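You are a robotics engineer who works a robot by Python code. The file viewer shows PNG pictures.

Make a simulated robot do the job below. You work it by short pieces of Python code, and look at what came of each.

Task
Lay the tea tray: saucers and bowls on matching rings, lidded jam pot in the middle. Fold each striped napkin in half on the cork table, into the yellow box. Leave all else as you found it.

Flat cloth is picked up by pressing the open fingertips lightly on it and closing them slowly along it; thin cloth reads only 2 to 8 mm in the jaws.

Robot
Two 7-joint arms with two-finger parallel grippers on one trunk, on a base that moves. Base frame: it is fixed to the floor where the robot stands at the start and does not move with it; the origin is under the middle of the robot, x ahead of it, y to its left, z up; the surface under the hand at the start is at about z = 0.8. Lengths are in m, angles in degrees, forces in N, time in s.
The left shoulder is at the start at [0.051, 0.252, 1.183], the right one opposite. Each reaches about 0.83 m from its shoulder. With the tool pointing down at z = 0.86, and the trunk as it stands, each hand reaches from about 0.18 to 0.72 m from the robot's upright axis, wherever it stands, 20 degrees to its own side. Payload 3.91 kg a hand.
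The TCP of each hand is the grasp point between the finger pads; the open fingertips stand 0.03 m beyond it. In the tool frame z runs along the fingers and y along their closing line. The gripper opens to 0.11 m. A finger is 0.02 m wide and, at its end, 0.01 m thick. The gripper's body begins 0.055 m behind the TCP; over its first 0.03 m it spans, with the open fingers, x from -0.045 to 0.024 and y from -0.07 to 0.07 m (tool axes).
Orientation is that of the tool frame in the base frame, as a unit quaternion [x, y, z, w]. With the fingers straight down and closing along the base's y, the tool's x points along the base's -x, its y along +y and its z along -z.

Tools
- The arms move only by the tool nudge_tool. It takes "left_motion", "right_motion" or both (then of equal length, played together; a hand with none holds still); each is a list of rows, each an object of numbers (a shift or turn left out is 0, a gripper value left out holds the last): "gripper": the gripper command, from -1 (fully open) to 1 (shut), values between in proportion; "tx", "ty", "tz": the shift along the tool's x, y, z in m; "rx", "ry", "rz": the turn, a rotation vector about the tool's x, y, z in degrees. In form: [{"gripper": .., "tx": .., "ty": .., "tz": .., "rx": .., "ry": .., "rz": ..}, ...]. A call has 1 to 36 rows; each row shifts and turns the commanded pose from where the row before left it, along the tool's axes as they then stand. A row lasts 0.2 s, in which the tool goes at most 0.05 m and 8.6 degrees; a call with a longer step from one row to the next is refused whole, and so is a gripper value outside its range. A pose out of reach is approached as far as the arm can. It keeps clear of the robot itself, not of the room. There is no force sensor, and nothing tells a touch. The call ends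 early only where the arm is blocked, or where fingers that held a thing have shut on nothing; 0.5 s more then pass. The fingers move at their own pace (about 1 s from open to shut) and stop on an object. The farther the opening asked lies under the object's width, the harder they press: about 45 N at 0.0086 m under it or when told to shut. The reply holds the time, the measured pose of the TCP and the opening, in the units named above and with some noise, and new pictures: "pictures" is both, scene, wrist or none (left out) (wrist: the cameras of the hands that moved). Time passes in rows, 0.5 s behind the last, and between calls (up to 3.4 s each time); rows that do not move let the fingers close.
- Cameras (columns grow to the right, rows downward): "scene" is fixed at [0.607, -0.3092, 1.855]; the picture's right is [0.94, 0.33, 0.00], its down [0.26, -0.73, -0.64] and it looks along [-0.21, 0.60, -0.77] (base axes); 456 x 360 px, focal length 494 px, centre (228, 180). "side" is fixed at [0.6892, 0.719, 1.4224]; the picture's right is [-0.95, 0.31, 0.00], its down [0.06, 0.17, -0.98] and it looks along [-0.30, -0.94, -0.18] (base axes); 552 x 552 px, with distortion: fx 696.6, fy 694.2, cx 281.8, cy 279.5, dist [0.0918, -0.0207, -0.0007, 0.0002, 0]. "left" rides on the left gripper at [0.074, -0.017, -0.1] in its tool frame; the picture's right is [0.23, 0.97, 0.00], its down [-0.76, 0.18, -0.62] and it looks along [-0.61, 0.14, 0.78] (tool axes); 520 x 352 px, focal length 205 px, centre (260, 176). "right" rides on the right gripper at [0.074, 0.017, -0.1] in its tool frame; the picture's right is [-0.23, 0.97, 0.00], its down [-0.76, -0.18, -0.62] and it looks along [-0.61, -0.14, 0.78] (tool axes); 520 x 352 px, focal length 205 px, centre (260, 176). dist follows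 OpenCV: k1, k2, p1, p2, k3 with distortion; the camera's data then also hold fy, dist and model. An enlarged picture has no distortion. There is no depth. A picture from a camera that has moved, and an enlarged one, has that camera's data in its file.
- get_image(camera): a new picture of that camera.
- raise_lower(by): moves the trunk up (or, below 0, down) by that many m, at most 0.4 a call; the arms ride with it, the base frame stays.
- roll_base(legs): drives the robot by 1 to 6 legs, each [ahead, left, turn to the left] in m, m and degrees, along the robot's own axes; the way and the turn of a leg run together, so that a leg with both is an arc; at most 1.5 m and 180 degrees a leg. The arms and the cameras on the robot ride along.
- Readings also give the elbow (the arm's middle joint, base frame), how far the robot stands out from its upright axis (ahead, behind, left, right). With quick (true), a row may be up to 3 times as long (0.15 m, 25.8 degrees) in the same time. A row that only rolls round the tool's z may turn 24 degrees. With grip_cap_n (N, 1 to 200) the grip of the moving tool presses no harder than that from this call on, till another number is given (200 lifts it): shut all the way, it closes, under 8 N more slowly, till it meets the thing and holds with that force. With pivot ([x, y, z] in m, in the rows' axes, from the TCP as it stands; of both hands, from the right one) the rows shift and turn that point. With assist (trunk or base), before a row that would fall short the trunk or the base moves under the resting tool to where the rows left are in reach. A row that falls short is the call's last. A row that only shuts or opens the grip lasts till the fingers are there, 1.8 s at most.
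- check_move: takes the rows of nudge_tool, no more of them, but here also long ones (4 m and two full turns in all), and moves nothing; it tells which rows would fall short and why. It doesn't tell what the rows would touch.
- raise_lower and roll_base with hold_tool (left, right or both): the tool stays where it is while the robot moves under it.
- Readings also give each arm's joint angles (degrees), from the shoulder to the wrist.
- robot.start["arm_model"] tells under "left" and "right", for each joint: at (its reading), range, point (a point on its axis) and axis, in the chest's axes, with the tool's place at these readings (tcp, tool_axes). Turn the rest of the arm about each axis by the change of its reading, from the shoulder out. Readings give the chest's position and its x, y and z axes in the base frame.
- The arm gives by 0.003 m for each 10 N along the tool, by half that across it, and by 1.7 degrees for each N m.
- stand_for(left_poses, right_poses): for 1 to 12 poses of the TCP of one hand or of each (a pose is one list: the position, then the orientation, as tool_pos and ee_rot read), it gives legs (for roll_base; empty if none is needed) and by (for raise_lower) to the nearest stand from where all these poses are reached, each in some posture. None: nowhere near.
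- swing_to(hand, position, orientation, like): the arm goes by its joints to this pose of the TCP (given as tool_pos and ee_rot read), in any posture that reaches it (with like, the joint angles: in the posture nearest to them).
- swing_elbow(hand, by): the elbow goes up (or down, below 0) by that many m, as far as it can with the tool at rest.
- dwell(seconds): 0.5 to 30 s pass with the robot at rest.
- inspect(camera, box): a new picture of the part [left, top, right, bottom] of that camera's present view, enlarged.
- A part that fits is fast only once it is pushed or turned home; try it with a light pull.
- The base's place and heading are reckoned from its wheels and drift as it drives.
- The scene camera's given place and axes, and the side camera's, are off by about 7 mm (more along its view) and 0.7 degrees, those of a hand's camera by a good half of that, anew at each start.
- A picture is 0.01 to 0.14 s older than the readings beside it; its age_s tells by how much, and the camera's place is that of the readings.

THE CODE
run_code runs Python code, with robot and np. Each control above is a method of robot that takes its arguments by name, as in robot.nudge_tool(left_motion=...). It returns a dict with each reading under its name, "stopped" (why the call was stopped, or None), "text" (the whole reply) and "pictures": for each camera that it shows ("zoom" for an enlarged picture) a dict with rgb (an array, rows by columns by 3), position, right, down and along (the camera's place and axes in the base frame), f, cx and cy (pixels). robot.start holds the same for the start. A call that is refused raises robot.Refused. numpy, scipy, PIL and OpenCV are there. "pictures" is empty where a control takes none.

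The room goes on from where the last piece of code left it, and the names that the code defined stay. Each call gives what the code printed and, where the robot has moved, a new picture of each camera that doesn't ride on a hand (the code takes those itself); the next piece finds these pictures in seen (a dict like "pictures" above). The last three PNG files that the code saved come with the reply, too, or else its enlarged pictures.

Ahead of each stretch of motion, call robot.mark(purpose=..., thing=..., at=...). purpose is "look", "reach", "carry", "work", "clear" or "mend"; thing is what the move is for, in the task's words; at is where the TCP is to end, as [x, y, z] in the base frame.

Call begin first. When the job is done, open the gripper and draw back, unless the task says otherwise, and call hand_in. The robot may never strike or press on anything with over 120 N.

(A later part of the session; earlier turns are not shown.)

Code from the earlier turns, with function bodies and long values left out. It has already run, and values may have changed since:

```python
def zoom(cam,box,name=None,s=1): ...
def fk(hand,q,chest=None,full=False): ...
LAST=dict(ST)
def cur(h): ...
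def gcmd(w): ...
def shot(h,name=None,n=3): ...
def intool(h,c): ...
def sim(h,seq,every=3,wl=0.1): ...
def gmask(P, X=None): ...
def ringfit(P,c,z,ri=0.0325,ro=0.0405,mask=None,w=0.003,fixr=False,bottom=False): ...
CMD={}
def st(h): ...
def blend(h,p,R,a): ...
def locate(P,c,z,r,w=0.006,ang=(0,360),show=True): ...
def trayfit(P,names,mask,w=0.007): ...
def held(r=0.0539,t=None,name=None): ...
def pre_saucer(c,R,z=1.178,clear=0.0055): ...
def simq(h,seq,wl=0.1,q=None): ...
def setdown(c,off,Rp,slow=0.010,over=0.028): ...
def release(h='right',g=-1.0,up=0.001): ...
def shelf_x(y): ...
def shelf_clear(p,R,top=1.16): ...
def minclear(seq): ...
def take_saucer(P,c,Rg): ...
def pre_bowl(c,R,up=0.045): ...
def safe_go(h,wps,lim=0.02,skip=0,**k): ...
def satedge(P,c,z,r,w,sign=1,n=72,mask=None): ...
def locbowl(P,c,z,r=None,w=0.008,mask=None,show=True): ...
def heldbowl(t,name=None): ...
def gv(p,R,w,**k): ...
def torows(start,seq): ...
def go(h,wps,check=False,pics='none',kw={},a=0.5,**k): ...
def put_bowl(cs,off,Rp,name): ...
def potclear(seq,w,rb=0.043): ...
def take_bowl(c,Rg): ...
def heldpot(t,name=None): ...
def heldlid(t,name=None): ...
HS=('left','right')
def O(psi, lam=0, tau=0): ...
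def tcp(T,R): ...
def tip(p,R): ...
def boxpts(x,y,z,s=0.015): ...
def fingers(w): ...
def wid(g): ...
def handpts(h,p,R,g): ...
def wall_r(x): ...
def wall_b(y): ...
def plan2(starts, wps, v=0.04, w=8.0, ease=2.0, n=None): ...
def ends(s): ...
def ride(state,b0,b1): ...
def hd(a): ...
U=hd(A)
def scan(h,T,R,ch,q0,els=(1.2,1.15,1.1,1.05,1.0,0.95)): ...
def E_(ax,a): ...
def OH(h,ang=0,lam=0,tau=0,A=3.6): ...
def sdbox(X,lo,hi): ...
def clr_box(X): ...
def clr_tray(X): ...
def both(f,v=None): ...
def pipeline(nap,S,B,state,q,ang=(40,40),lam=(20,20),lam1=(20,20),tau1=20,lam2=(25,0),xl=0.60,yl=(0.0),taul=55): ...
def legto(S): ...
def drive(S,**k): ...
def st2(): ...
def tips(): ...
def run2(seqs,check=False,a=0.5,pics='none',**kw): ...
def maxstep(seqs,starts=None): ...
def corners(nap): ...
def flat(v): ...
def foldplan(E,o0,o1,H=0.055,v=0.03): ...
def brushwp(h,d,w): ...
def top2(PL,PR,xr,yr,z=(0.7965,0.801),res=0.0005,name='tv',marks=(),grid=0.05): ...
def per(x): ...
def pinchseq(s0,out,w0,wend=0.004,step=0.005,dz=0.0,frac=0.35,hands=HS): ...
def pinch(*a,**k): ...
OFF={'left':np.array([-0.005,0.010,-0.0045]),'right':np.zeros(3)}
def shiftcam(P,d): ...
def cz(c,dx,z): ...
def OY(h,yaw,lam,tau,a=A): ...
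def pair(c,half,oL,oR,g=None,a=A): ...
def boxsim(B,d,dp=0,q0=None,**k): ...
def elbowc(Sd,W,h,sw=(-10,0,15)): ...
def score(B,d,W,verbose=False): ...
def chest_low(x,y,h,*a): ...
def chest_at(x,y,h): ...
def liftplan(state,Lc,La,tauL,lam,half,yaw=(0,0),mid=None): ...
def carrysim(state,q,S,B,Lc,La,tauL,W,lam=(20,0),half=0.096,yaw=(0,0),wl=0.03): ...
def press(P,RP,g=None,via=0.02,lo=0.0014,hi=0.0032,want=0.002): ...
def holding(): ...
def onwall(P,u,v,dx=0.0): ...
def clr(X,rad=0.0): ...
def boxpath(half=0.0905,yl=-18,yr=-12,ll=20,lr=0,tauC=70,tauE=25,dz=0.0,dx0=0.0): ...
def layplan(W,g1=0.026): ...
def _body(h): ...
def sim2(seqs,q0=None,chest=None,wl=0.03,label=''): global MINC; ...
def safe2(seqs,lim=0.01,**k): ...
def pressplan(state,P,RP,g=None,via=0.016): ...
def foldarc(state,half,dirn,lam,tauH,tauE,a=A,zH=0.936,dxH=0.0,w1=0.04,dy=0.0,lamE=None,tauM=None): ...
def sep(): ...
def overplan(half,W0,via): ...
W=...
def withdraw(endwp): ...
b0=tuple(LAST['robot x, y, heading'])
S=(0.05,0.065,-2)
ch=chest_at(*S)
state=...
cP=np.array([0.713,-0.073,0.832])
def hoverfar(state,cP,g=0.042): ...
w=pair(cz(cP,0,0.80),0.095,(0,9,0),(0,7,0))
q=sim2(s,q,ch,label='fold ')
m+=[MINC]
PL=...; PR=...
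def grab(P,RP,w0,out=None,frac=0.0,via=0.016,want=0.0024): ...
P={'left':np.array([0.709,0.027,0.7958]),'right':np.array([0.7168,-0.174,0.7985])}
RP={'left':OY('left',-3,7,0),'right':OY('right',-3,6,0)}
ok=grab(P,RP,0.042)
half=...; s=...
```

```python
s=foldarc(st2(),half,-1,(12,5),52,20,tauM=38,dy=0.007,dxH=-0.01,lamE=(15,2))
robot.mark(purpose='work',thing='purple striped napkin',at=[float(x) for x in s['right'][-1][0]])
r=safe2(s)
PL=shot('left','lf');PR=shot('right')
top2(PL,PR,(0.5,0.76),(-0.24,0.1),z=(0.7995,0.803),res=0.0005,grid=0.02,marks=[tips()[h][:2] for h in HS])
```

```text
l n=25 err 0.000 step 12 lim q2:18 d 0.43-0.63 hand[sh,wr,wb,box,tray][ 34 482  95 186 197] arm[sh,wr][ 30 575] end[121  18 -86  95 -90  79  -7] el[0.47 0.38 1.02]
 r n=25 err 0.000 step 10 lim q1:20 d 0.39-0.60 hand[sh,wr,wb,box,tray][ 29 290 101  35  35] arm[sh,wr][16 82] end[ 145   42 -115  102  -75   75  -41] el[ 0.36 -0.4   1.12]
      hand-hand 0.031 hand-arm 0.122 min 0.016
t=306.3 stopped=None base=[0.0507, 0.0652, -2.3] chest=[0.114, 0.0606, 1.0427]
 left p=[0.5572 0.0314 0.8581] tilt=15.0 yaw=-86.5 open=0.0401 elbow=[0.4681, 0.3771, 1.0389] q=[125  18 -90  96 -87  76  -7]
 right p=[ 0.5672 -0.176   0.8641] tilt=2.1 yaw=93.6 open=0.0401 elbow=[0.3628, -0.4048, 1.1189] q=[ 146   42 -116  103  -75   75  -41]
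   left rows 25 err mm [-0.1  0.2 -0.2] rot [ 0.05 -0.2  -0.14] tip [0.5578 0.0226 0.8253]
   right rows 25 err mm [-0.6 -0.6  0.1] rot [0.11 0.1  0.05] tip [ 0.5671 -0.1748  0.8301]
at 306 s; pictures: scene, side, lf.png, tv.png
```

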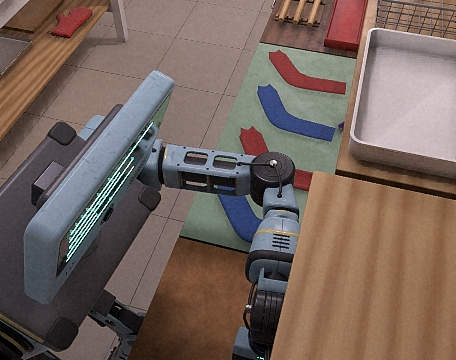

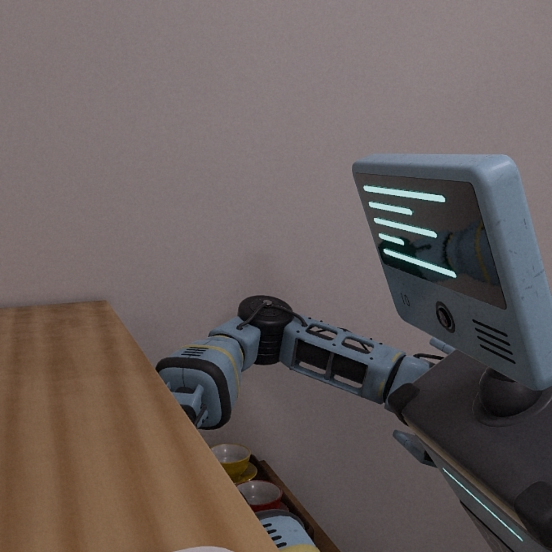

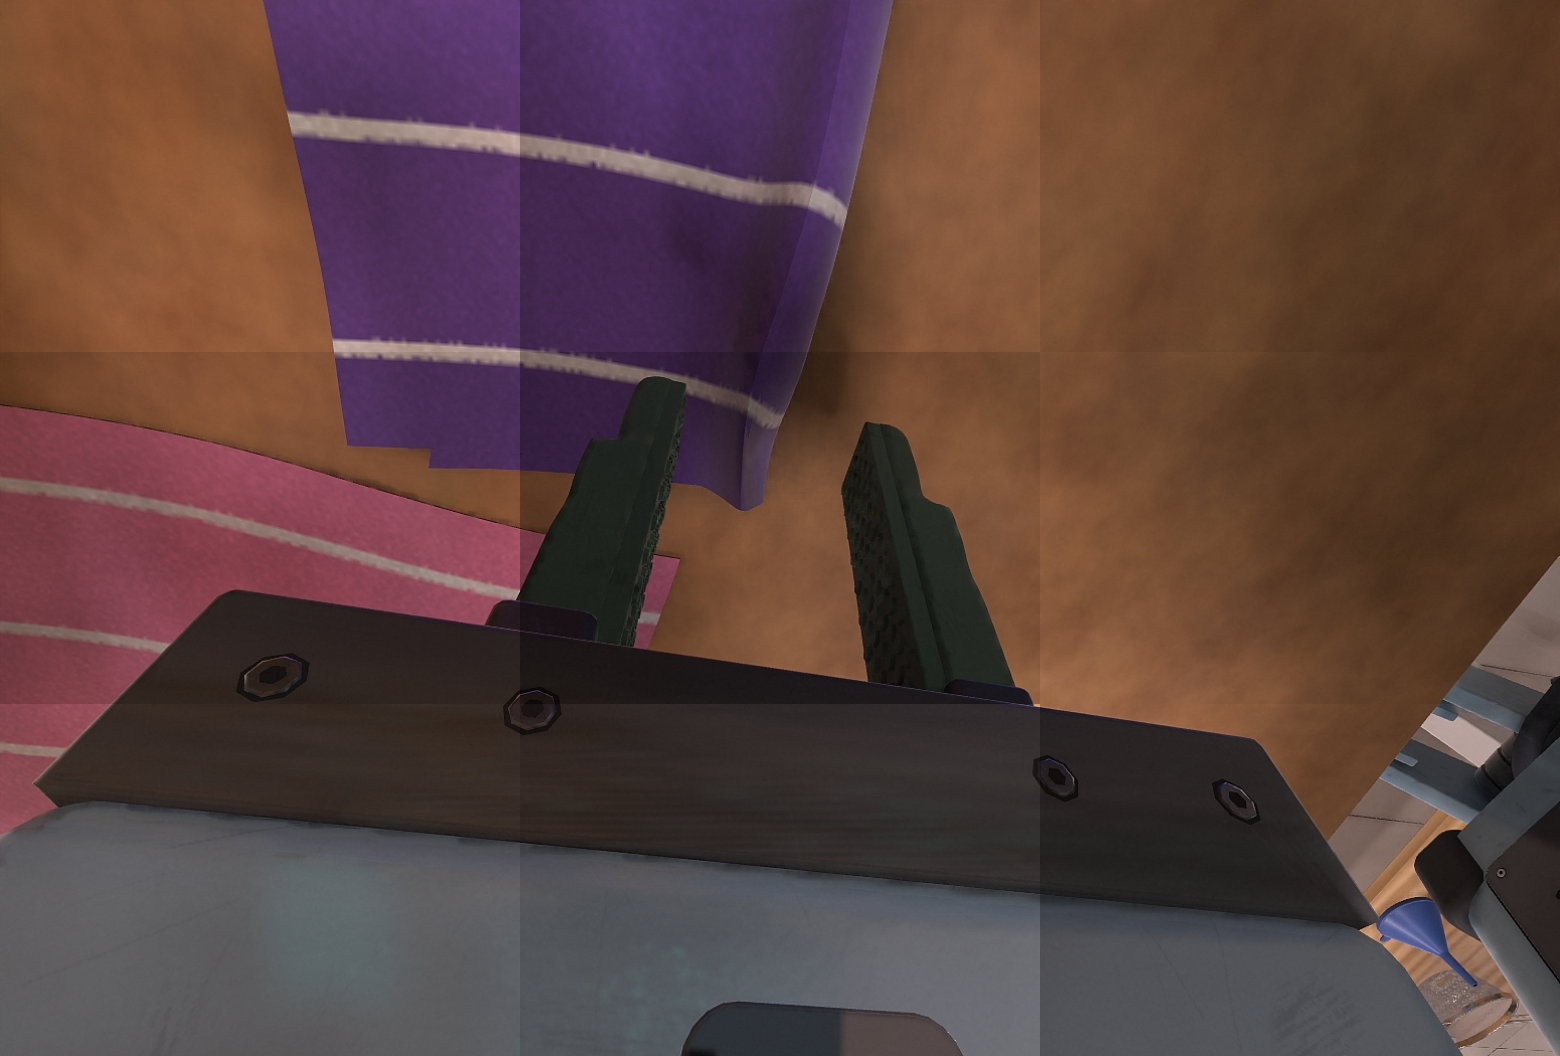

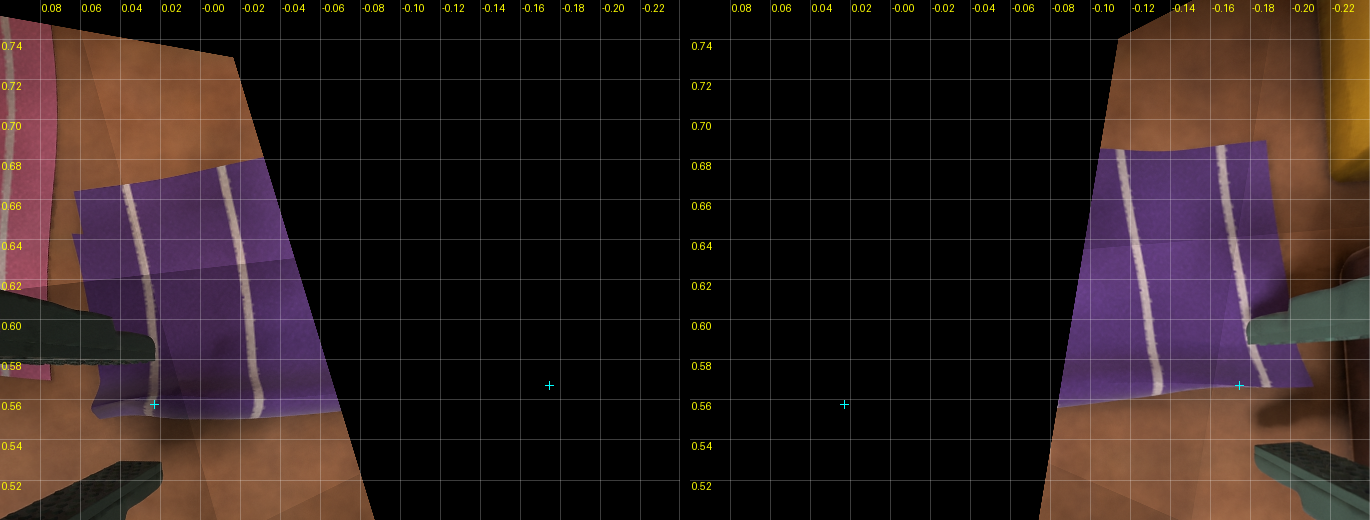

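```python
P={'left':np.array([0.558,0.019,0.7975]),'right':np.array([0.568,-0.175,0.7988])};RP={'left':OY('left',-3,13,0),'right':OY('right',2,2,0)}
robot.mark(purpose='reach',thing='purple striped napkin',at=[float(x) for x in tcp(P['right'],RP['right'])])
ok=grab(P,RP,0.04,out=-U,frac={'left':0.0,'right':0.33},via=0.018,want=0.002)
PL=shot('left','lf');PR=shot('right','rt')
top2(PL,PR,(0.5,0.76),(-0.24,0.1),z=(0.7995,0.803),res=0.0005,grid=0.02,marks=[tips()[h][:2] for h in HS])
```

```text
l n=5 err 0.000 step 2 lim q6:38 d 0.48-0.48 hand[sh,wr,wb,box,tray][ 44 501 246 213 202] arm[sh,wr][ 48 617] end[123  17 -92  93 -88  75 -11] el[0.47 0.37 1.03]
 r n=5 err 0.000 step 1 lim q1:24 d 0.45-0.45 hand[sh,wr,wb,box,tray][ 35 317 248  51  34] arm[sh,wr][ 39 114] end[ 143   42 -117  102  -78   72  -42] el[ 0.37 -0.4   1.1 ]
      hand-hand 0.026 hand-arm 0.131 min 0.016
t=307.4 stopped=None base=[0.0507, 0.0652, -2.3] chest=[0.1136, 0.0609, 1.0438]
 left p=[0.5578 0.0273 0.8313] tilt=13.0 yaw=-89.4 open=0.0398 elbow=[0.4697, 0.366, 1.028] q=[123  17 -92  94 -89  75 -11]
 right p=[ 0.568  -0.1764  0.8343] tilt=1.7 yaw=95.7 open=0.0398 elbow=[0.3689, -0.4011, 1.1101] q=[ 144   41 -118  103  -77   71  -42]
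   left rows 5 err mm [-0.1  0.7  0.7] rot [ 0.01 -0.26  0.  ] tip [0.558  0.0197 0.7982]
   right rows 5 err mm [-0.1 -0.2  1.5] rot [-0.29 -0.19  0.07] tip [ 0.568  -0.1754  0.8003]
ez {'left': np.float64(0.0006714177973020652), 'right': np.float64(0.0015207118813508336)}
NO CLEAR CONTACT
at 308 s; pictures: scene, side, lf.png, rt.png, tv.png
```

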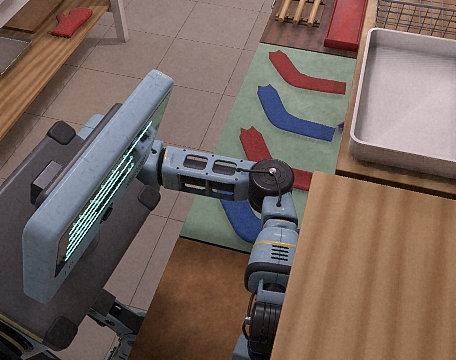

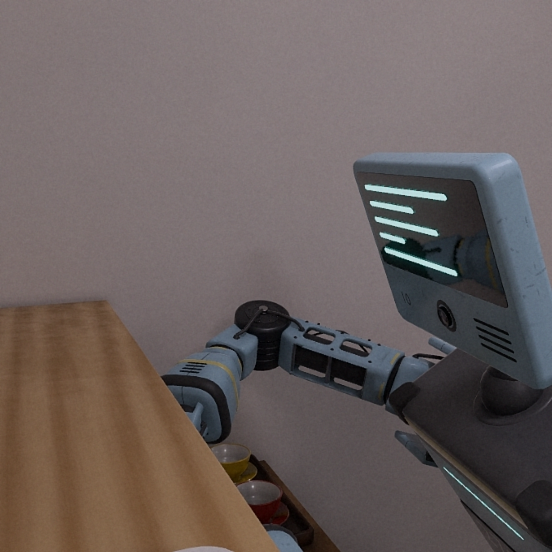

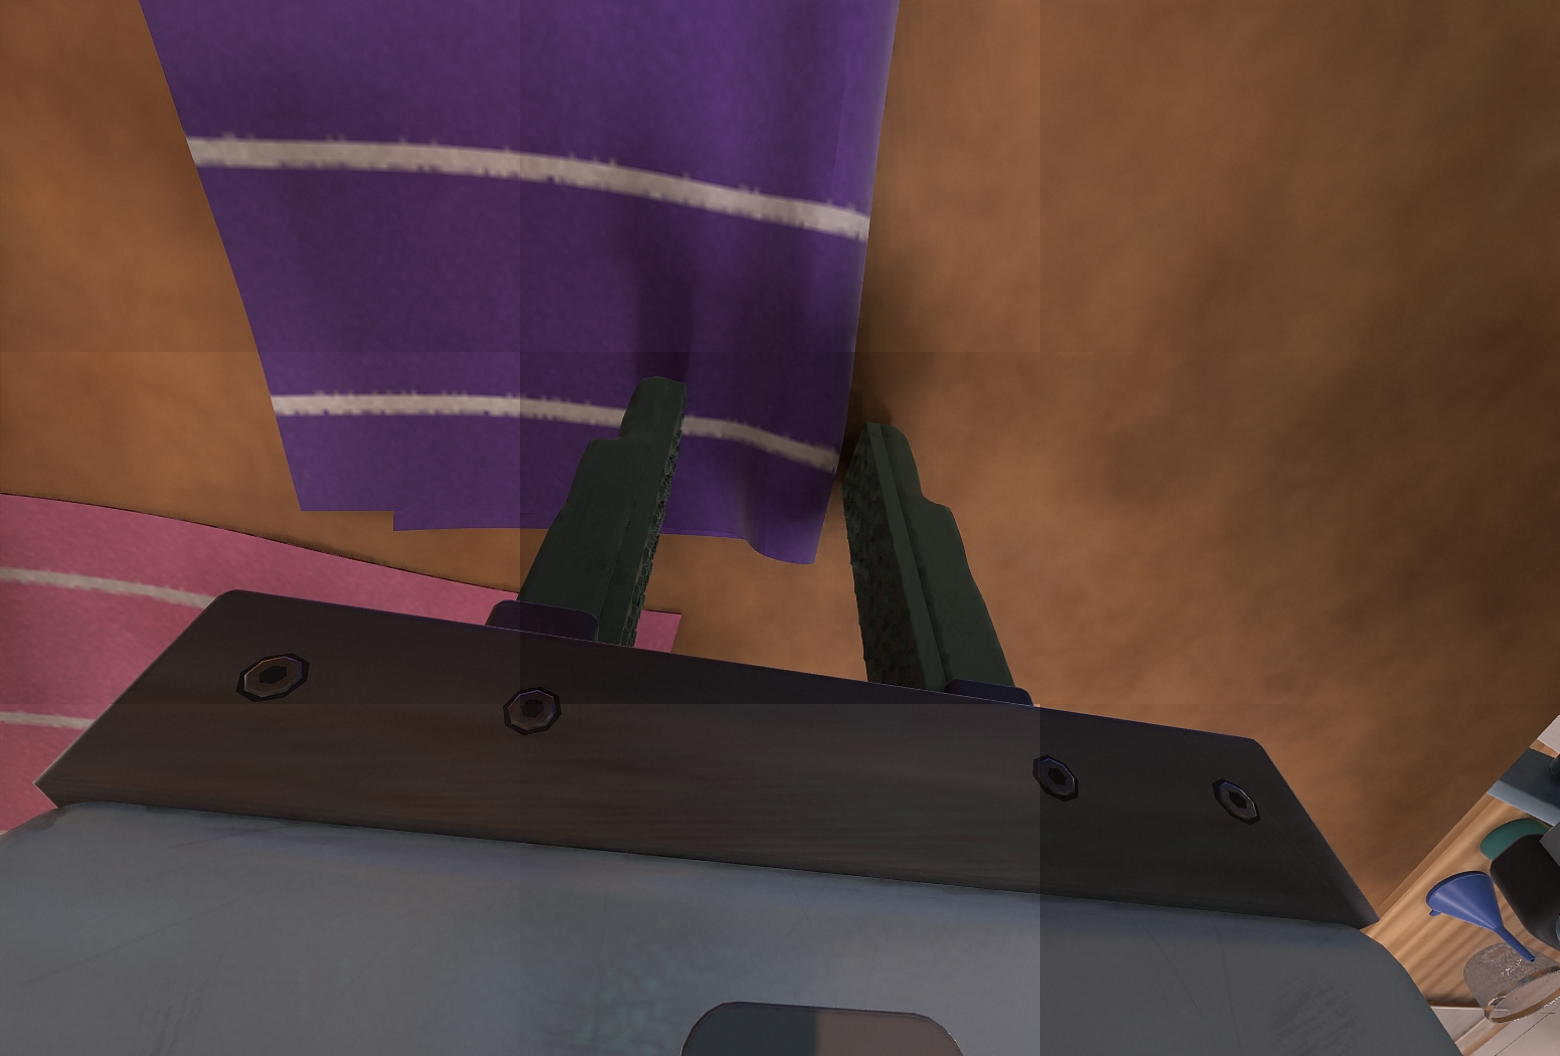

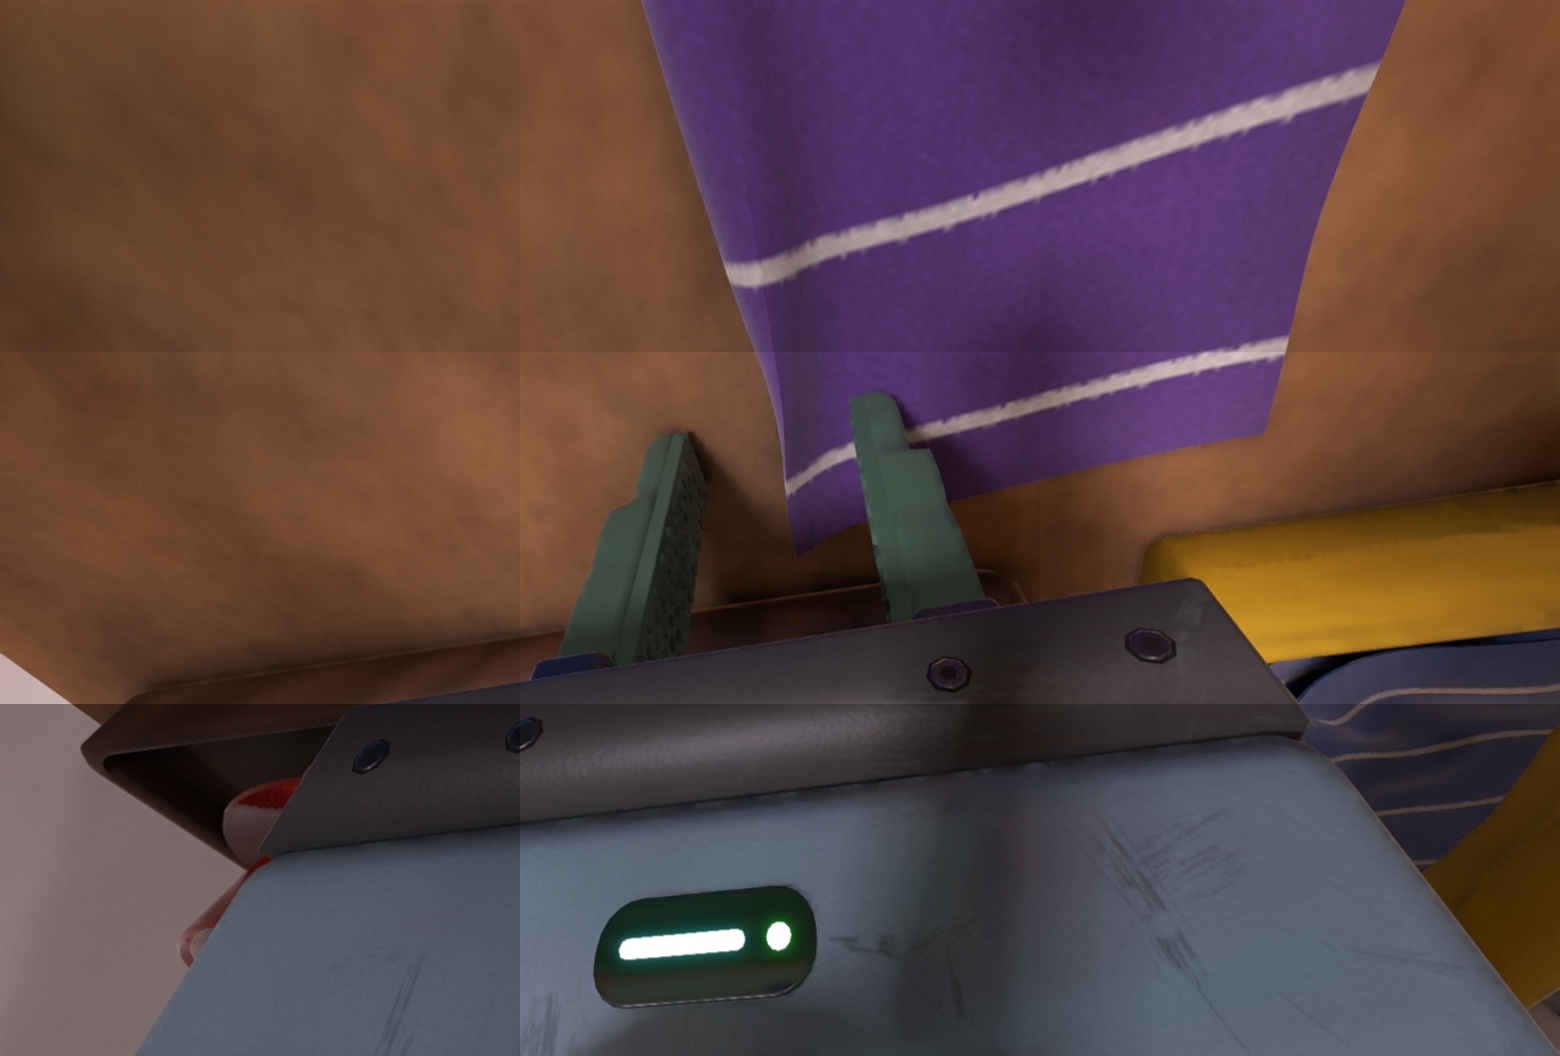

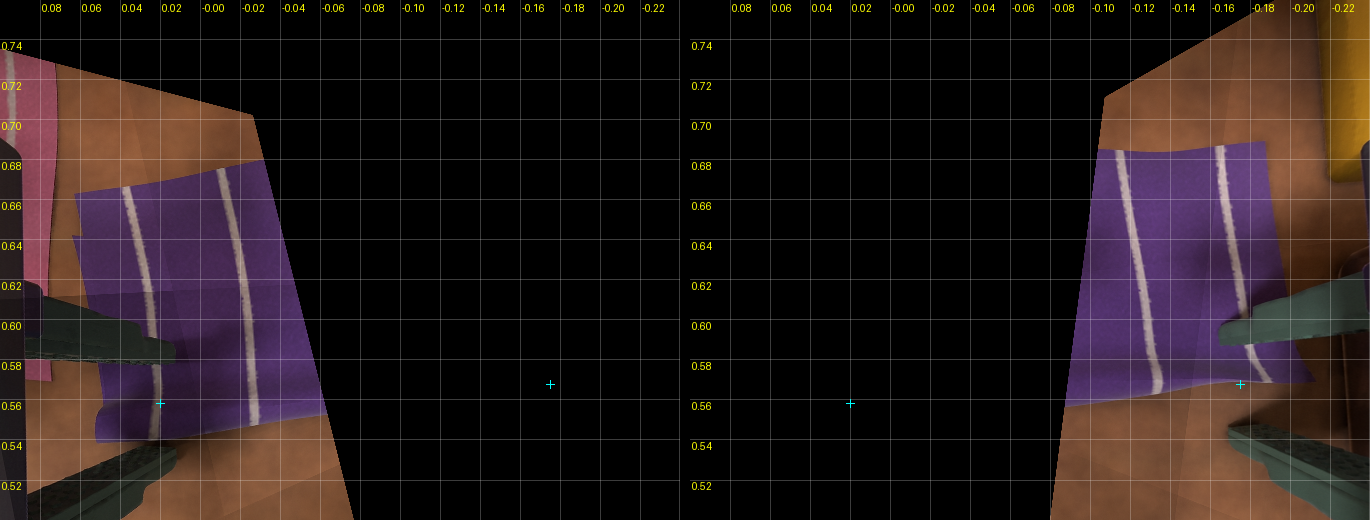

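```python
print(tips())
PL=shot('left');PR=shot('right')
from PIL import Image
Image.fromarray(np.hstack([PL['rgb'],PR['rgb']])).resize((2080,704),Image.LANCZOS).save('/tmp/lr.png')
```

```text
{'left': array([0.558 , 0.0197, 0.7982]), 'right': array([ 0.568 , -0.1754,  0.8003])}
at 308 s; pictures: none, as the robot has not moved
```

View /tmp/lr.png

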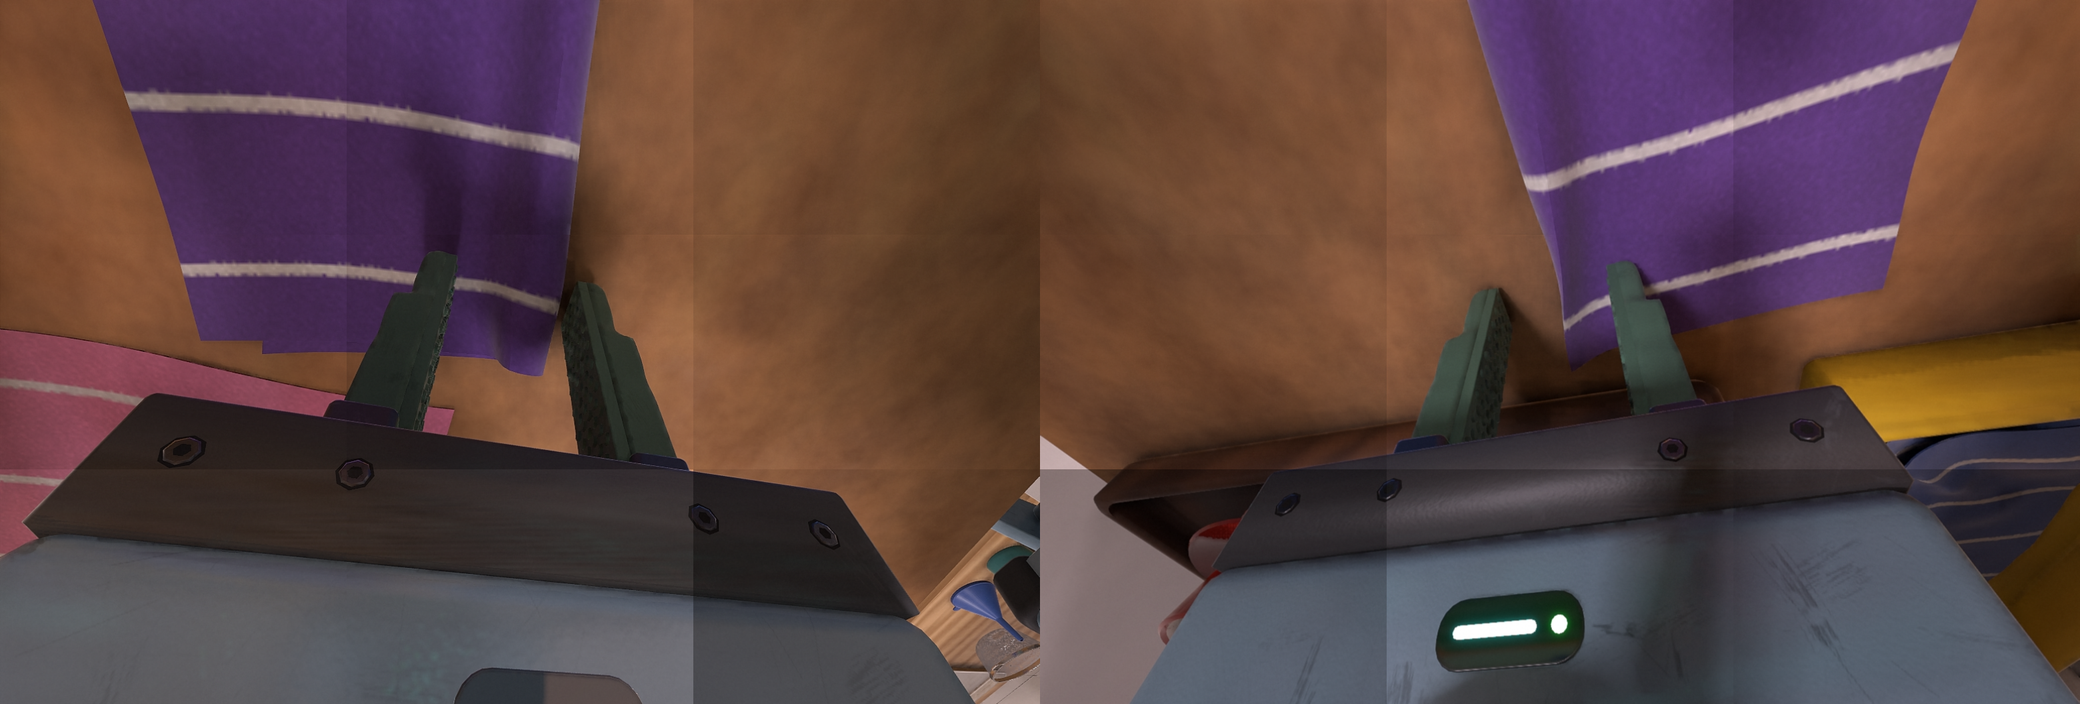

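```python
top2(PL,PR,(0.50,0.72),(-0.24,0.09),z=(0.796,0.8005),res=0.0005,grid=0.02)
```

```text
at 308 s; pictures: tv.png
```

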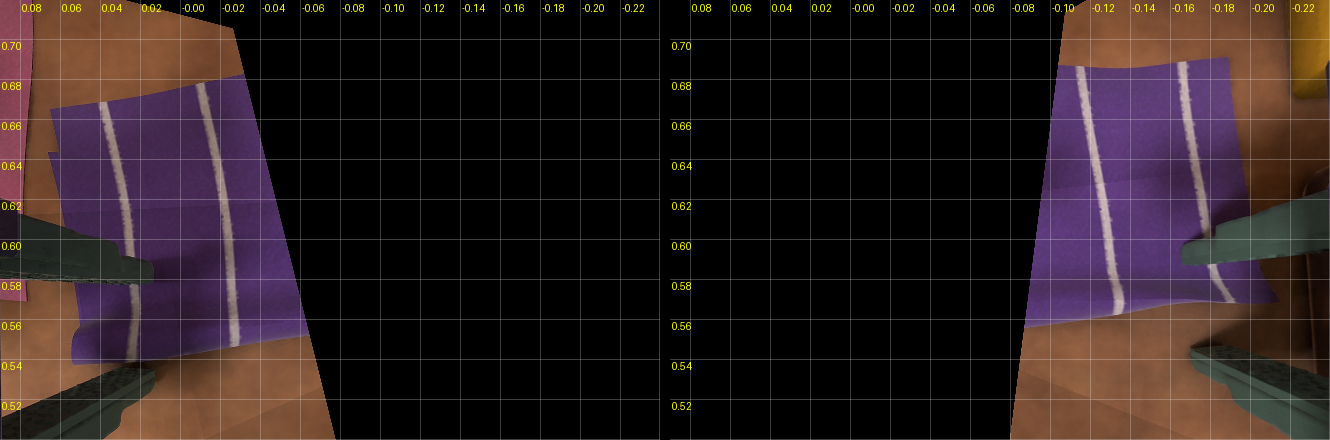

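```python
robot.mark(purpose='reach',thing='purple striped napkin (folded)',at=[0.558,0.027,0.83])
r=pinch(-U,0.04,dz={'left':-0.0013,'right':-0.0005},frac={'left':0.0,'right':0.33})
print(r['stopped'],LAST['left_opening'],LAST['right_opening'],holding(),sep())
PL=shot('left');PR=shot('right')
Image.fromarray(np.hstack([PL['rgb'],PR['rgb']])).resize((2080,704),Image.LANCZOS).save('lr.png')
top2(PL,PR,(0.50,0.72),(-0.24,0.09),z=(0.796,0.8005),res=0.0005,grid=0.02)
```

```text
t=309.9 stopped=None base=[0.0507, 0.0652, -2.3] chest=[0.1128, 0.0608, 1.0436]
 left p=[0.5572 0.0269 0.8315] tilt=13.3 yaw=-89.2 open=0.0072 elbow=[0.47, 0.366, 1.0269] q=[123  17 -92  94 -89  75 -10]
 right p=[ 0.5786 -0.1755  0.8345] tilt=1.7 yaw=95.6 open=0.0019 elbow=[0.3751, -0.396, 1.1079] q=[ 143   40 -118  100  -76   72  -44]
   left rows 9 err mm [-0.7  0.3  2.2] rot [-0.31 -0.24  0.16] tip [0.5574 0.0191 0.7984]
   right rows 9 err mm [-1.4 -0.1  2.2] rot [-0.3  -0.03 -0.01] tip [ 0.5785 -0.1745  0.8005]
None 0.0072 0.0019 True 0.18700821226543032
at 310 s; pictures: scene, side, tv.png
```

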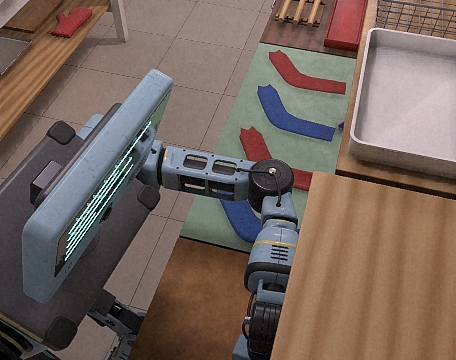

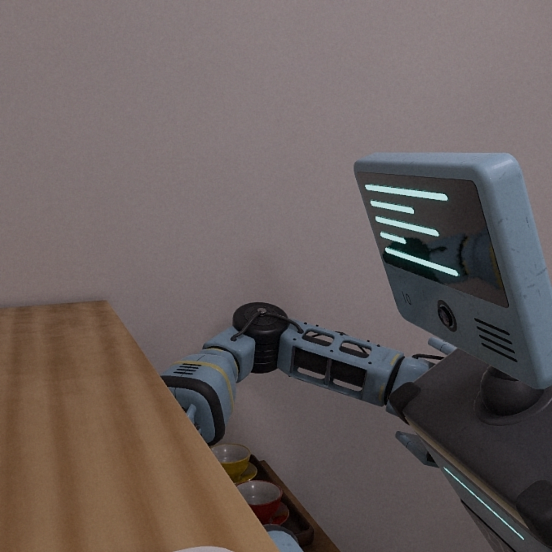

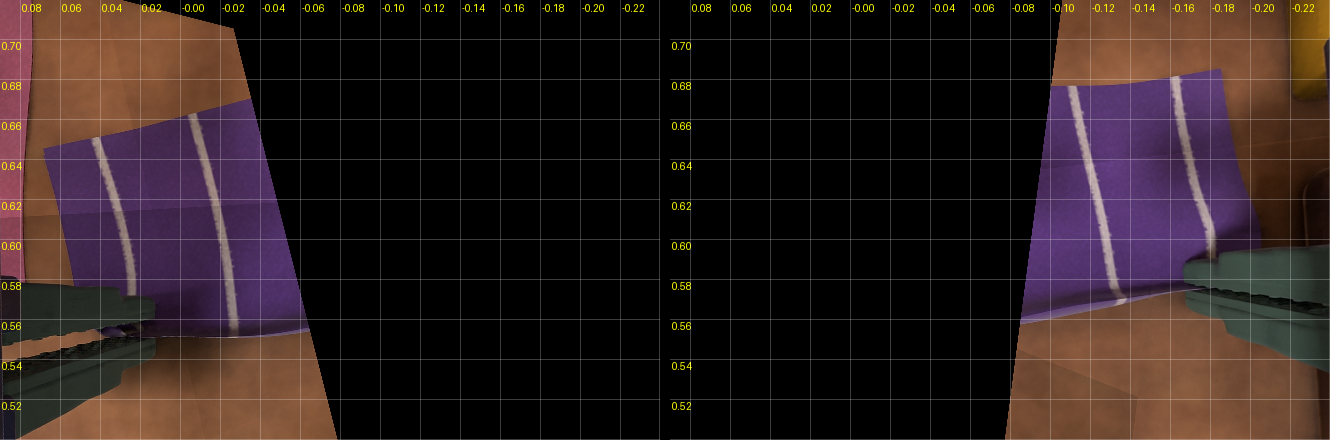

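View lr.png

```text
The path lr.png is not an absolute path, it should start with `/`. Maybe you meant /lr.png?
```

```python
import os;print(os.getcwd())
Image.fromarray(np.hstack([PL['rgb'],PR['rgb']])).resize((2080,704),Image.LANCZOS).save('/tmp/lr.png')
print(PL['rgb'].shape)
H,W_=PL['rgb'].shape[:2]
Image.fromarray(PL['rgb'][int(H*0.25):int(H*0.7),int(W_*0.25):int(W_*0.7)]).resize((1400,950),Image.LANCZOS).save('z.png')
```

```text
/workdir/runs/start0
(1056, 1560, 3)
at 310 s; pictures: z.png
```

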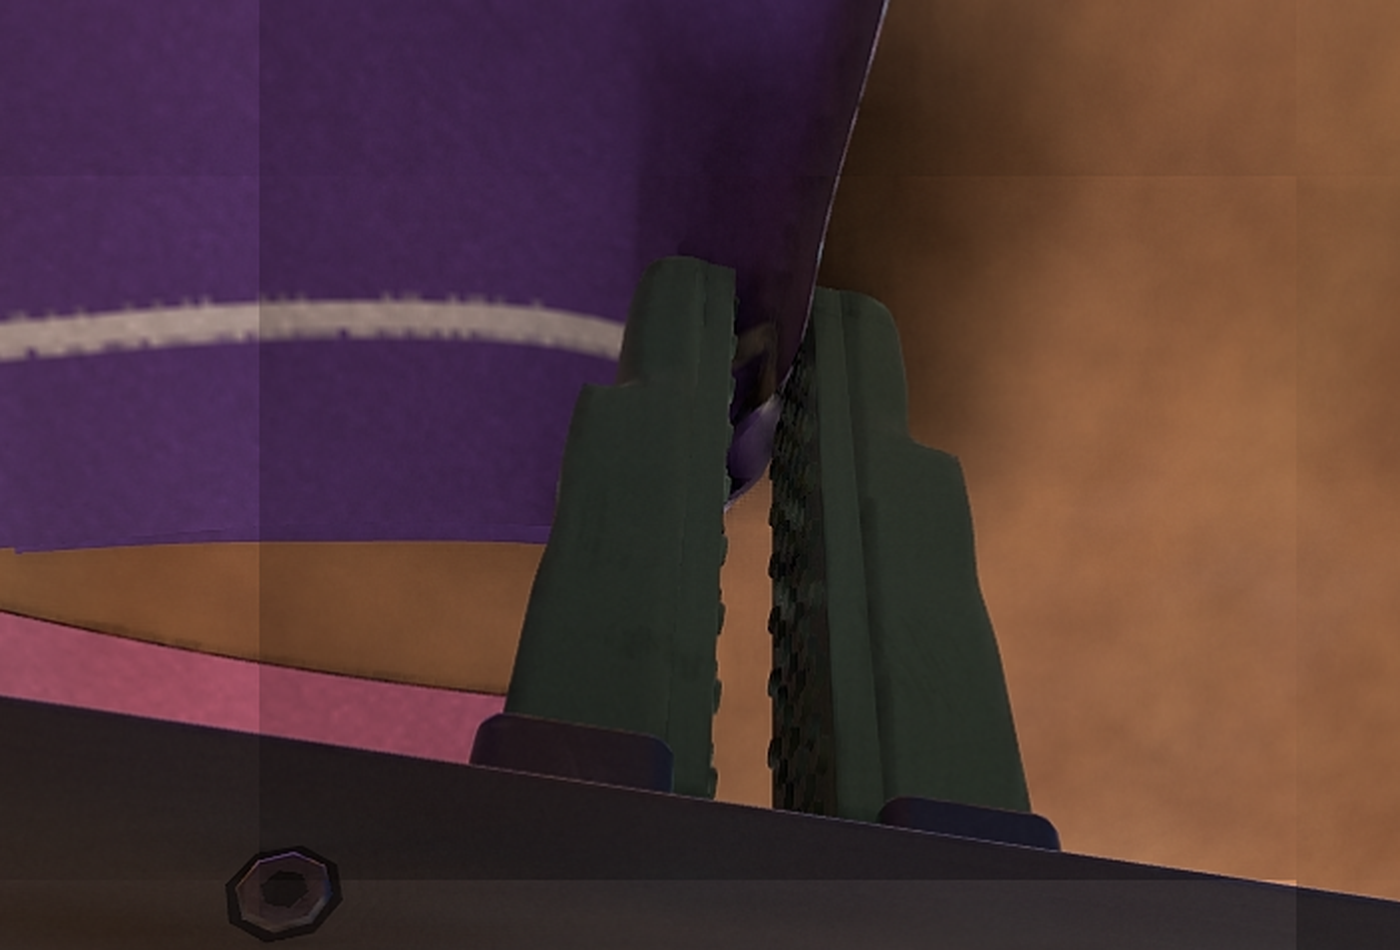

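```python
half=min(0.0915,sep()/2-0.001);print(half)
b0=LAST['robot x, y, heading'];B=(0.04,0.01,-13)
for Lc,La in (((0.69,-0.03,0.972),9),((0.68,-0.04,0.972),8),((0.70,0.0,0.972),10)):
    s=liftplan(st2(),Lc,La,60,(20,0),half,yaw=(-12,-8));q=sim2(s,label=str(Lc))
    e=ride(ends(s),b0,(0.045,0.011,-12.9));print({h:tip(*e[h][:2]).round(3) for h in HS})
    ch=chest_at(0.045,0.011,-12.9)
    for h in HS:
        pts=fk(h,q[h],ch,True)[2];print('  ',h,'elbow',pts[3].round(3),clr(np.array(pts[1:6]),0.06).round(3),clr(handpts(h,*e[h])).round(3))
    W=boxpath(half=half,dz=0.008)
    s2=plan2(e,[pair([0.765,-0.24,0.975],half,(-16,20,69),(-10,0,69)),W[0]],v=0.03,w=7.5);sim2(s2,q0=q,chest=ch,label='over')
```

```text
0.0915
(0.69, -0.03, 0.972) l n=12 err 0.000 step 6 lim q5:23 d 0.40-0.48 hand[sh,wr,wb,box,tray][ 35 501 189 213 202] arm[sh,wr][ 40 617] end[ 134   33  -94  115 -141   61   -3] el[0.44 0.46 1.08]
(0.69, -0.03, 0.972) r n=12 err 0.000 step 8 lim q1:17 d 0.38-0.46 hand[sh,wr,wb,box,tray][ 26 317 176  48  34] arm[sh,wr][37 96] end[ 149   39 -111  114 -136   64   -1] el[ 0.37 -0.39  1.14]
      hand-hand 0.027 hand-arm 0.129 min 0.017
{'left': array([ 0.662, -0.101,  0.968]), 'right': array([ 0.653, -0.292,  0.972])}
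   left elbow [0.505 0.326 1.079] [0.003 0.516 0.278] [0.041 0.43  0.213]
   right elbow [ 0.279 -0.494  1.138] [0.074 0.024 0.363] [0.044 0.222 0.236]
over l n=11 err 0.000 step 8 lim q5:12 d 0.39-0.59 hand[sh,wr,wb,box,tray][ 31 256  77  87 118] arm[sh,wr][ 10 392] end[ 128   -1  -95   56 -145   37  -15] el[0.5  0.13 1.05]
over r n=11 err 0.000 step 6 lim q5:17 d 0.40-0.57 hand[sh,wr,wb,box,tray][32 42 82 93 76] arm[sh,wr][36 28] end[ 139   35 -115   68 -136   25  -20] el[ 0.31 -0.48  1.09]
      hand-hand 0.046 hand-arm 0.129 min 0.010
(0.68, -0.04, 0.972) l n=12 err 0.000 step 6 lim q5:22 d 0.39-0.48 hand[sh,wr,wb,box,tray][ 37 501 197 213 202] arm[sh,wr][ 40 617] end[ 134   32  -94  116 -141   61   -3] el[0.44 0.45 1.08]
(0.68, -0.04, 0.972) r n=12 err 0.000 step 8 lim q1:17 d 0.38-0.46 hand[sh,wr,wb,box,tray][ 27 317 188  48  34] arm[sh,wr][38 94] end[ 149   41 -111  117 -137   65   -1] el[ 0.36 -0.4   1.14]
      hand-hand 0.027 hand-arm 0.129 min 0.017
{'left': array([ 0.652, -0.109,  0.968]), 'right': array([ 0.64 , -0.3  ,  0.972])}
   left elbow [0.506 0.321 1.081] [0.002 0.512 0.28 ] [0.043 0.425 0.223]
   right elbow [ 0.269 -0.501  1.138] [0.086 0.018 0.376] [0.047 0.216 0.249]
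over l n=12 err 0.000 step 8 lim q5:12 d 0.39-0.59 hand[sh,wr,wb,box,tray][ 32 256  77  87 118] arm[sh,wr][  8 392] end[ 128   -1  -96   56 -145   37  -15] el[0.5  0.13 1.05]
over r n=12 err 0.000 step 6 lim q5:17 d 0.38-0.57 hand[sh,wr,wb,box,tray][32 42 82 93 68] arm[sh,wr][36 22] end[ 139   35 -115   68 -136   25  -20] el[ 0.31 -0.48  1.09]
      hand-hand 0.046 hand-arm 0.129 min 0.008
(0.7, 0.0, 0.972) l n=12 err 0.000 step 6 lim q5:23 d 0.39-0.48 hand[sh,wr,wb,box,tray][ 34 501 178 213 202] arm[sh,wr][ 39 617] end[ 133   37  -93  116 -140   59   -6] el[0.43 0.48 1.08]
(0.7, 0.0, 0.972) r n=12 err 0.000 step 7 lim q1:17 d 0.39-0.46 hand[sh,wr,wb,box,tray][ 26 317 163  48  34] arm[sh,wr][ 37 100] end[ 148   34 -111  110 -136   63   -1] el[ 0.38 -0.37  1.14]
      hand-hand 0.027 hand-arm 0.129 min 0.017
{'left': array([ 0.676, -0.074,  0.968]), 'right': array([ 0.67 , -0.264,  0.972])}
   left elbow [0.498 0.35  1.075] [0.01  0.54  0.277] [0.035 0.454 0.198]
   right elbow [ 0.3   -0.472  1.142] [0.058 0.044 0.345] [0.038 0.247 0.217]
over l n=11 err 0.000 step 8 lim q5:12 d 0.39-0.59 hand[sh,wr,wb,box,tray][ 29 256  77  87 118] arm[sh,wr][ 13 392] end[ 127   -1  -95   56 -146   37  -15] el[0.5  0.13 1.05]
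over r n=11 err 0.000 step 5 lim q5:17 d 0.41-0.57 hand[sh,wr,wb,box,tray][32 42 82 93 83] arm[sh,wr][36 38] end[ 139   35 -116   68 -136   24  -20] el[ 0.31 -0.48  1.1 ]
      hand-hand 0.046 hand-arm 0.129 min 0.013
at 310 s; pictures: none, as the robot has not moved
```

```python
def ridecheck(q,e0,b0,b1,n=6):
    out=[]
    for f in np.linspace(0,1,n):
        b=np.array(b0)+(np.array(b1)-b0)*f;ch=chest_at(*b);e=ride(e0,b0,b);row=[]
        for h in HS:
            pts=fk(h,q[h],ch,True)[2];t=np.linspace(0,0.85,8)[:,None];fa=pts[3]+t*(pts[5]-pts[3])
            row+=[clr(pts[3][None],0.06)[:2].min(),clr(fa,0.053)[:2].min(),clr(handpts(h,*e[h])).min()]
        out.append(row)
    return np.min(out,0).round(3)
B1=(0.045,0.011,-12.9)
for Lc,La,t,lam,yaw in (((0.70,-0.01,0.97),9,60,(20,0),(-12,-8)),((0.70,-0.01,0.97),9,60,(28,0),(-12,-8)),((0.70,-0.01,0.97),9,68,(20,0),(-12,-8)),((0.70,-0.01,0.97),9,68,(20,0),(-16,-10)),((0.72,-0.02,0.97),9,68,(20,0),(-16,-10)),((0.72,-0.02,0.97),9,68,(26,0),(-16,-10)),((0.735,-0.04,0.97),9,68,(20,0),(-16,-10))):
    s=liftplan(st2(),Lc,La,t,lam,half,yaw=yaw);q=sim2(s,label=str((Lc,t,lam,yaw)))
    print('   ride',ridecheck(q,ends(s),b0,B1))
```

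```text
((0.7, -0.01, 0.97), 60, (20, 0), (-12, -8)) l n=12 err 0.000 step 6 lim q5:23 d 0.40-0.48 hand[sh,wr,wb,box,tray][ 35 501 177 213 202] arm[sh,wr][ 39 617] end[ 133   36  -94  115 -140   58   -6] el[0.43 0.47 1.07]
((0.7, -0.01, 0.97), 60, (20, 0), (-12, -8)) r n=12 err 0.000 step 8 lim q1:17 d 0.39-0.46 hand[sh,wr,wb,box,tray][ 26 317 165  48  34] arm[sh,wr][37 99] end[ 148   35 -111  111 -136   64    0] el[ 0.38 -0.37  1.14]
      hand-hand 0.027 hand-arm 0.129 min 0.017
   ride [0.009 0.015 0.034 0.039 0.039 0.028]
((0.7, -0.01, 0.97), 60, (28, 0), (-12, -8)) l n=12 err 0.000 step 6 lim q5:26 d 0.40-0.48 hand[sh,wr,wb,box,tray][ 31 501 176 213 202] arm[sh,wr][ 31 617] end[ 128   40  -89  114 -138   49  -13] el[0.42 0.49 1.05]
((0.7, -0.01, 0.97), 60, (28, 0), (-12, -8)) r n=12 err 0.000 step 8 lim q1:17 d 0.39-0.46 hand[sh,wr,wb,box,tray][ 26 317 165  48  34] arm[sh,wr][37 99] end[ 148   35 -111  111 -136   64    0] el[ 0.38 -0.37  1.14]
      hand-hand 0.027 hand-arm 0.129 min 0.017
   ride [0.027 0.025 0.029 0.039 0.039 0.028]
((0.7, -0.01, 0.97), 68, (20, 0), (-12, -8)) l n=13 err 0.000 step 7 lim q5:9 d 0.38-0.48 hand[sh,wr,wb,box,tray][ 40 501 178 213 202] arm[sh,wr][ 41 617] end[ 131   37  -96  118 -154   59    0] el[0.43 0.48 1.06]
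((0.7, -0.01, 0.97), 68, (20, 0), (-12, -8)) r n=13 err 0.000 step 8 lim q5:14 d 0.37-0.46 hand[sh,wr,wb,box,tray][ 30 317 166  48  34] arm[sh,wr][39 93] end[ 145   37 -111  115 -150   67    6] el[ 0.38 -0.38  1.12]
      hand-hand 0.027 hand-arm 0.129 min 0.017
   ride [0.015 0.022 0.055 0.033 0.04  0.051]
((0.7, -0.01, 0.97), 68, (20, 0), (-16, -10)) l n=13 err 0.000 step 7 lim q5:11 d 0.38-0.48 hand[sh,wr,wb,box,tray][ 40 501 178 213 202] arm[sh,wr][ 41 617] end[ 130   39  -95  117 -153   54   -4] el[0.42 0.49 1.06]
((0.7, -0.01, 0.97), 68, (20, 0), (-16, -10)) r n=13 err 0.000 step 8 lim q5:14 d 0.37-0.46 hand[sh,wr,wb,box,tray][ 30 317 166  48  34] arm[sh,wr][39 93] end[ 145   35 -111  114 -149   69    8] el[ 0.39 -0.37  1.13]
      hand-hand 0.027 hand-arm 0.129 min 0.017
   ride [0.02  0.027 0.055 0.038 0.045 0.051]
((0.72, -0.02, 0.97), 68, (20, 0), (-16, -10)) l n=13 err 0.000 step 7 lim q5:11 d 0.40-0.48 hand[sh,wr,wb,box,tray][ 39 501 158 213 202] arm[sh,wr][ 40 617] end[ 130   36  -95  112 -152   51   -5] el[0.43 0.47 1.06]
((0.72, -0.02, 0.97), 68, (20, 0), (-16, -10)) r n=13 err 0.000 step 8 lim q5:14 d 0.38-0.46 hand[sh,wr,wb,box,tray][ 29 317 146  48  34] arm[sh,wr][38 94] end[ 144   36 -111  110 -149   65    6] el[ 0.39 -0.37  1.12]
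      hand-hand 0.027 hand-arm 0.129 min 0.017
   ride [0.017 0.024 0.047 0.036 0.043 0.046]
((0.72, -0.02, 0.97), 68, (26, 0), (-16, -10)) l n=13 err 0.000 step 7 lim q5:14 d 0.40-0.48 hand[sh,wr,wb,box,tray][ 41 501 157 213 202] arm[sh,wr][ 38 617] end[ 126   39  -91  111 -150   43  -11] el[0.42 0.49 1.04]
((0.72, -0.02, 0.97), 68, (26, 0), (-16, -10)) r n=13 err 0.000 step 8 lim q5:14 d 0.38-0.46 hand[sh,wr,wb,box,tray][ 29 317 146  48  34] arm[sh,wr][38 94] end[ 144   36 -111  110 -149   65    6] el[ 0.39 -0.37  1.12]
      hand-hand 0.027 hand-arm 0.129 min 0.017
   ride [0.032 0.033 0.047 0.036 0.043 0.046]
((0.735, -0.04, 0.97), 68, (20, 0), (-16, -10)) l n=13 err 0.000 step 7 lim q5:12 d 0.41-0.48 hand[sh,wr,wb,box,tray][ 39 501 144 213 202] arm[sh,wr][ 34 617] end[ 130   32  -95  107 -152   51   -5] el[0.44 0.45 1.06]
((0.735, -0.04, 0.97), 68, (20, 0), (-16, -10)) r n=13 err 0.000 step 8 lim q5:14 d 0.38-0.46 hand[sh,wr,wb,box,tray][ 28 317 133  48  34] arm[sh,wr][38 94] end[ 143   38 -111  107 -149   62    3] el[ 0.38 -0.38  1.12]
      hand-hand 0.027 hand-arm 0.129 min 0.017
   ride [0.013 0.019 0.044 0.028 0.035 0.04 ]
at 310 s; pictures: none, as the robot has not moved
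```

```python
Lc=(0.715,-0.02,0.972)
s=liftplan(st2(),Lc,9,67,(25,0),half,yaw=(-16,-10))
robot.mark(purpose='carry',thing='purple striped napkin (folded)',at=list(np.round(s['left'][-1][0],3)))
r=safe2(s,a=0.3)
print(r['stopped'],LAST['left_opening'],LAST['right_opening'],holding())
q={h:np.array(LAST[h+'_joint angles']) for h in HS}
print('ride',ridecheck(q,st2(),b0,B1))
PL=shot('left');PR=shot('right')
Image.fromarray(np.hstack([PL['rgb'],PR['rgb']])).resize((2080,704),Image.LANCZOS).save('lr.png')
```

```text
l n=13 err 0.000 step 7 lim q5:15 d 0.40-0.48 hand[sh,wr,wb,box,tray][ 40 501 162 213 202] arm[sh,wr][ 36 617] end[ 127   39  -92  112 -148   46  -11] el[0.42 0.49 1.05]
 r n=13 err 0.000 step 8 lim q5:16 d 0.38-0.46 hand[sh,wr,wb,box,tray][ 29 317 151  48  34] arm[sh,wr][38 94] end[ 145   36 -111  111 -147   66    5] el[ 0.38 -0.37  1.13]
      hand-hand 0.027 hand-arm 0.129 min 0.017
t=312.9 stopped=None base=[0.0507, 0.0651, -2.3] chest=[0.114, 0.0606, 1.0428]
 left p=[0.6766 0.0967 0.9794] tilt=69.5 yaw=-97.0 open=0.0022 elbow=[0.425, 0.486, 1.051] q=[ 128   39  -93  113 -149   45  -10]
 right p=[ 0.6981 -0.1102  0.9845] tilt=66.9 yaw=89.0 open=0.0019 elbow=[0.384, -0.374, 1.127] q=[ 146   36 -112  111 -147   65    6]
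   left rows 13 err mm [ 0.3  0.6 -0.1] rot [-0.04 -0.21  0.01] tip [0.7031 0.079  0.9675]
   right rows 13 err mm [ 0.1 -0.4 -0.8] rot [0.04 0.07 0.06] tip [ 0.7294 -0.1107  0.9712]
None 0.0022 0.0019 True
ride [0.025 0.028 0.043 0.036 0.043 0.043]
at 315 s; pictures: scene, side
```

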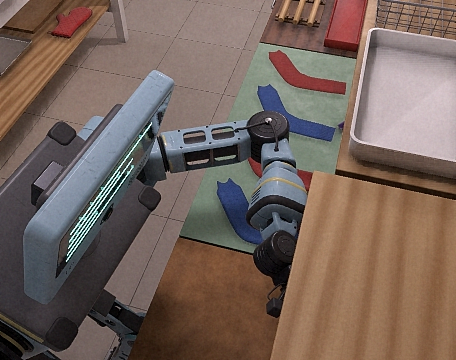

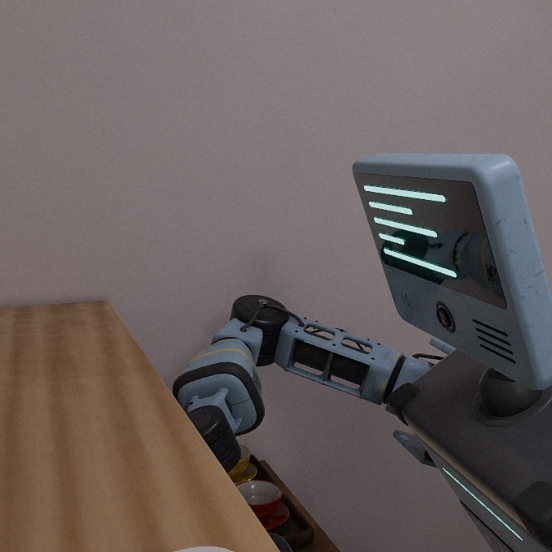

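```python
Image.fromarray(np.hstack([PL['rgb'],PR['rgb']])).resize((2080,704),Image.LANCZOS).save('lr2.png')
```

```text
at 315 s; pictures: none, as the robot has not moved
```

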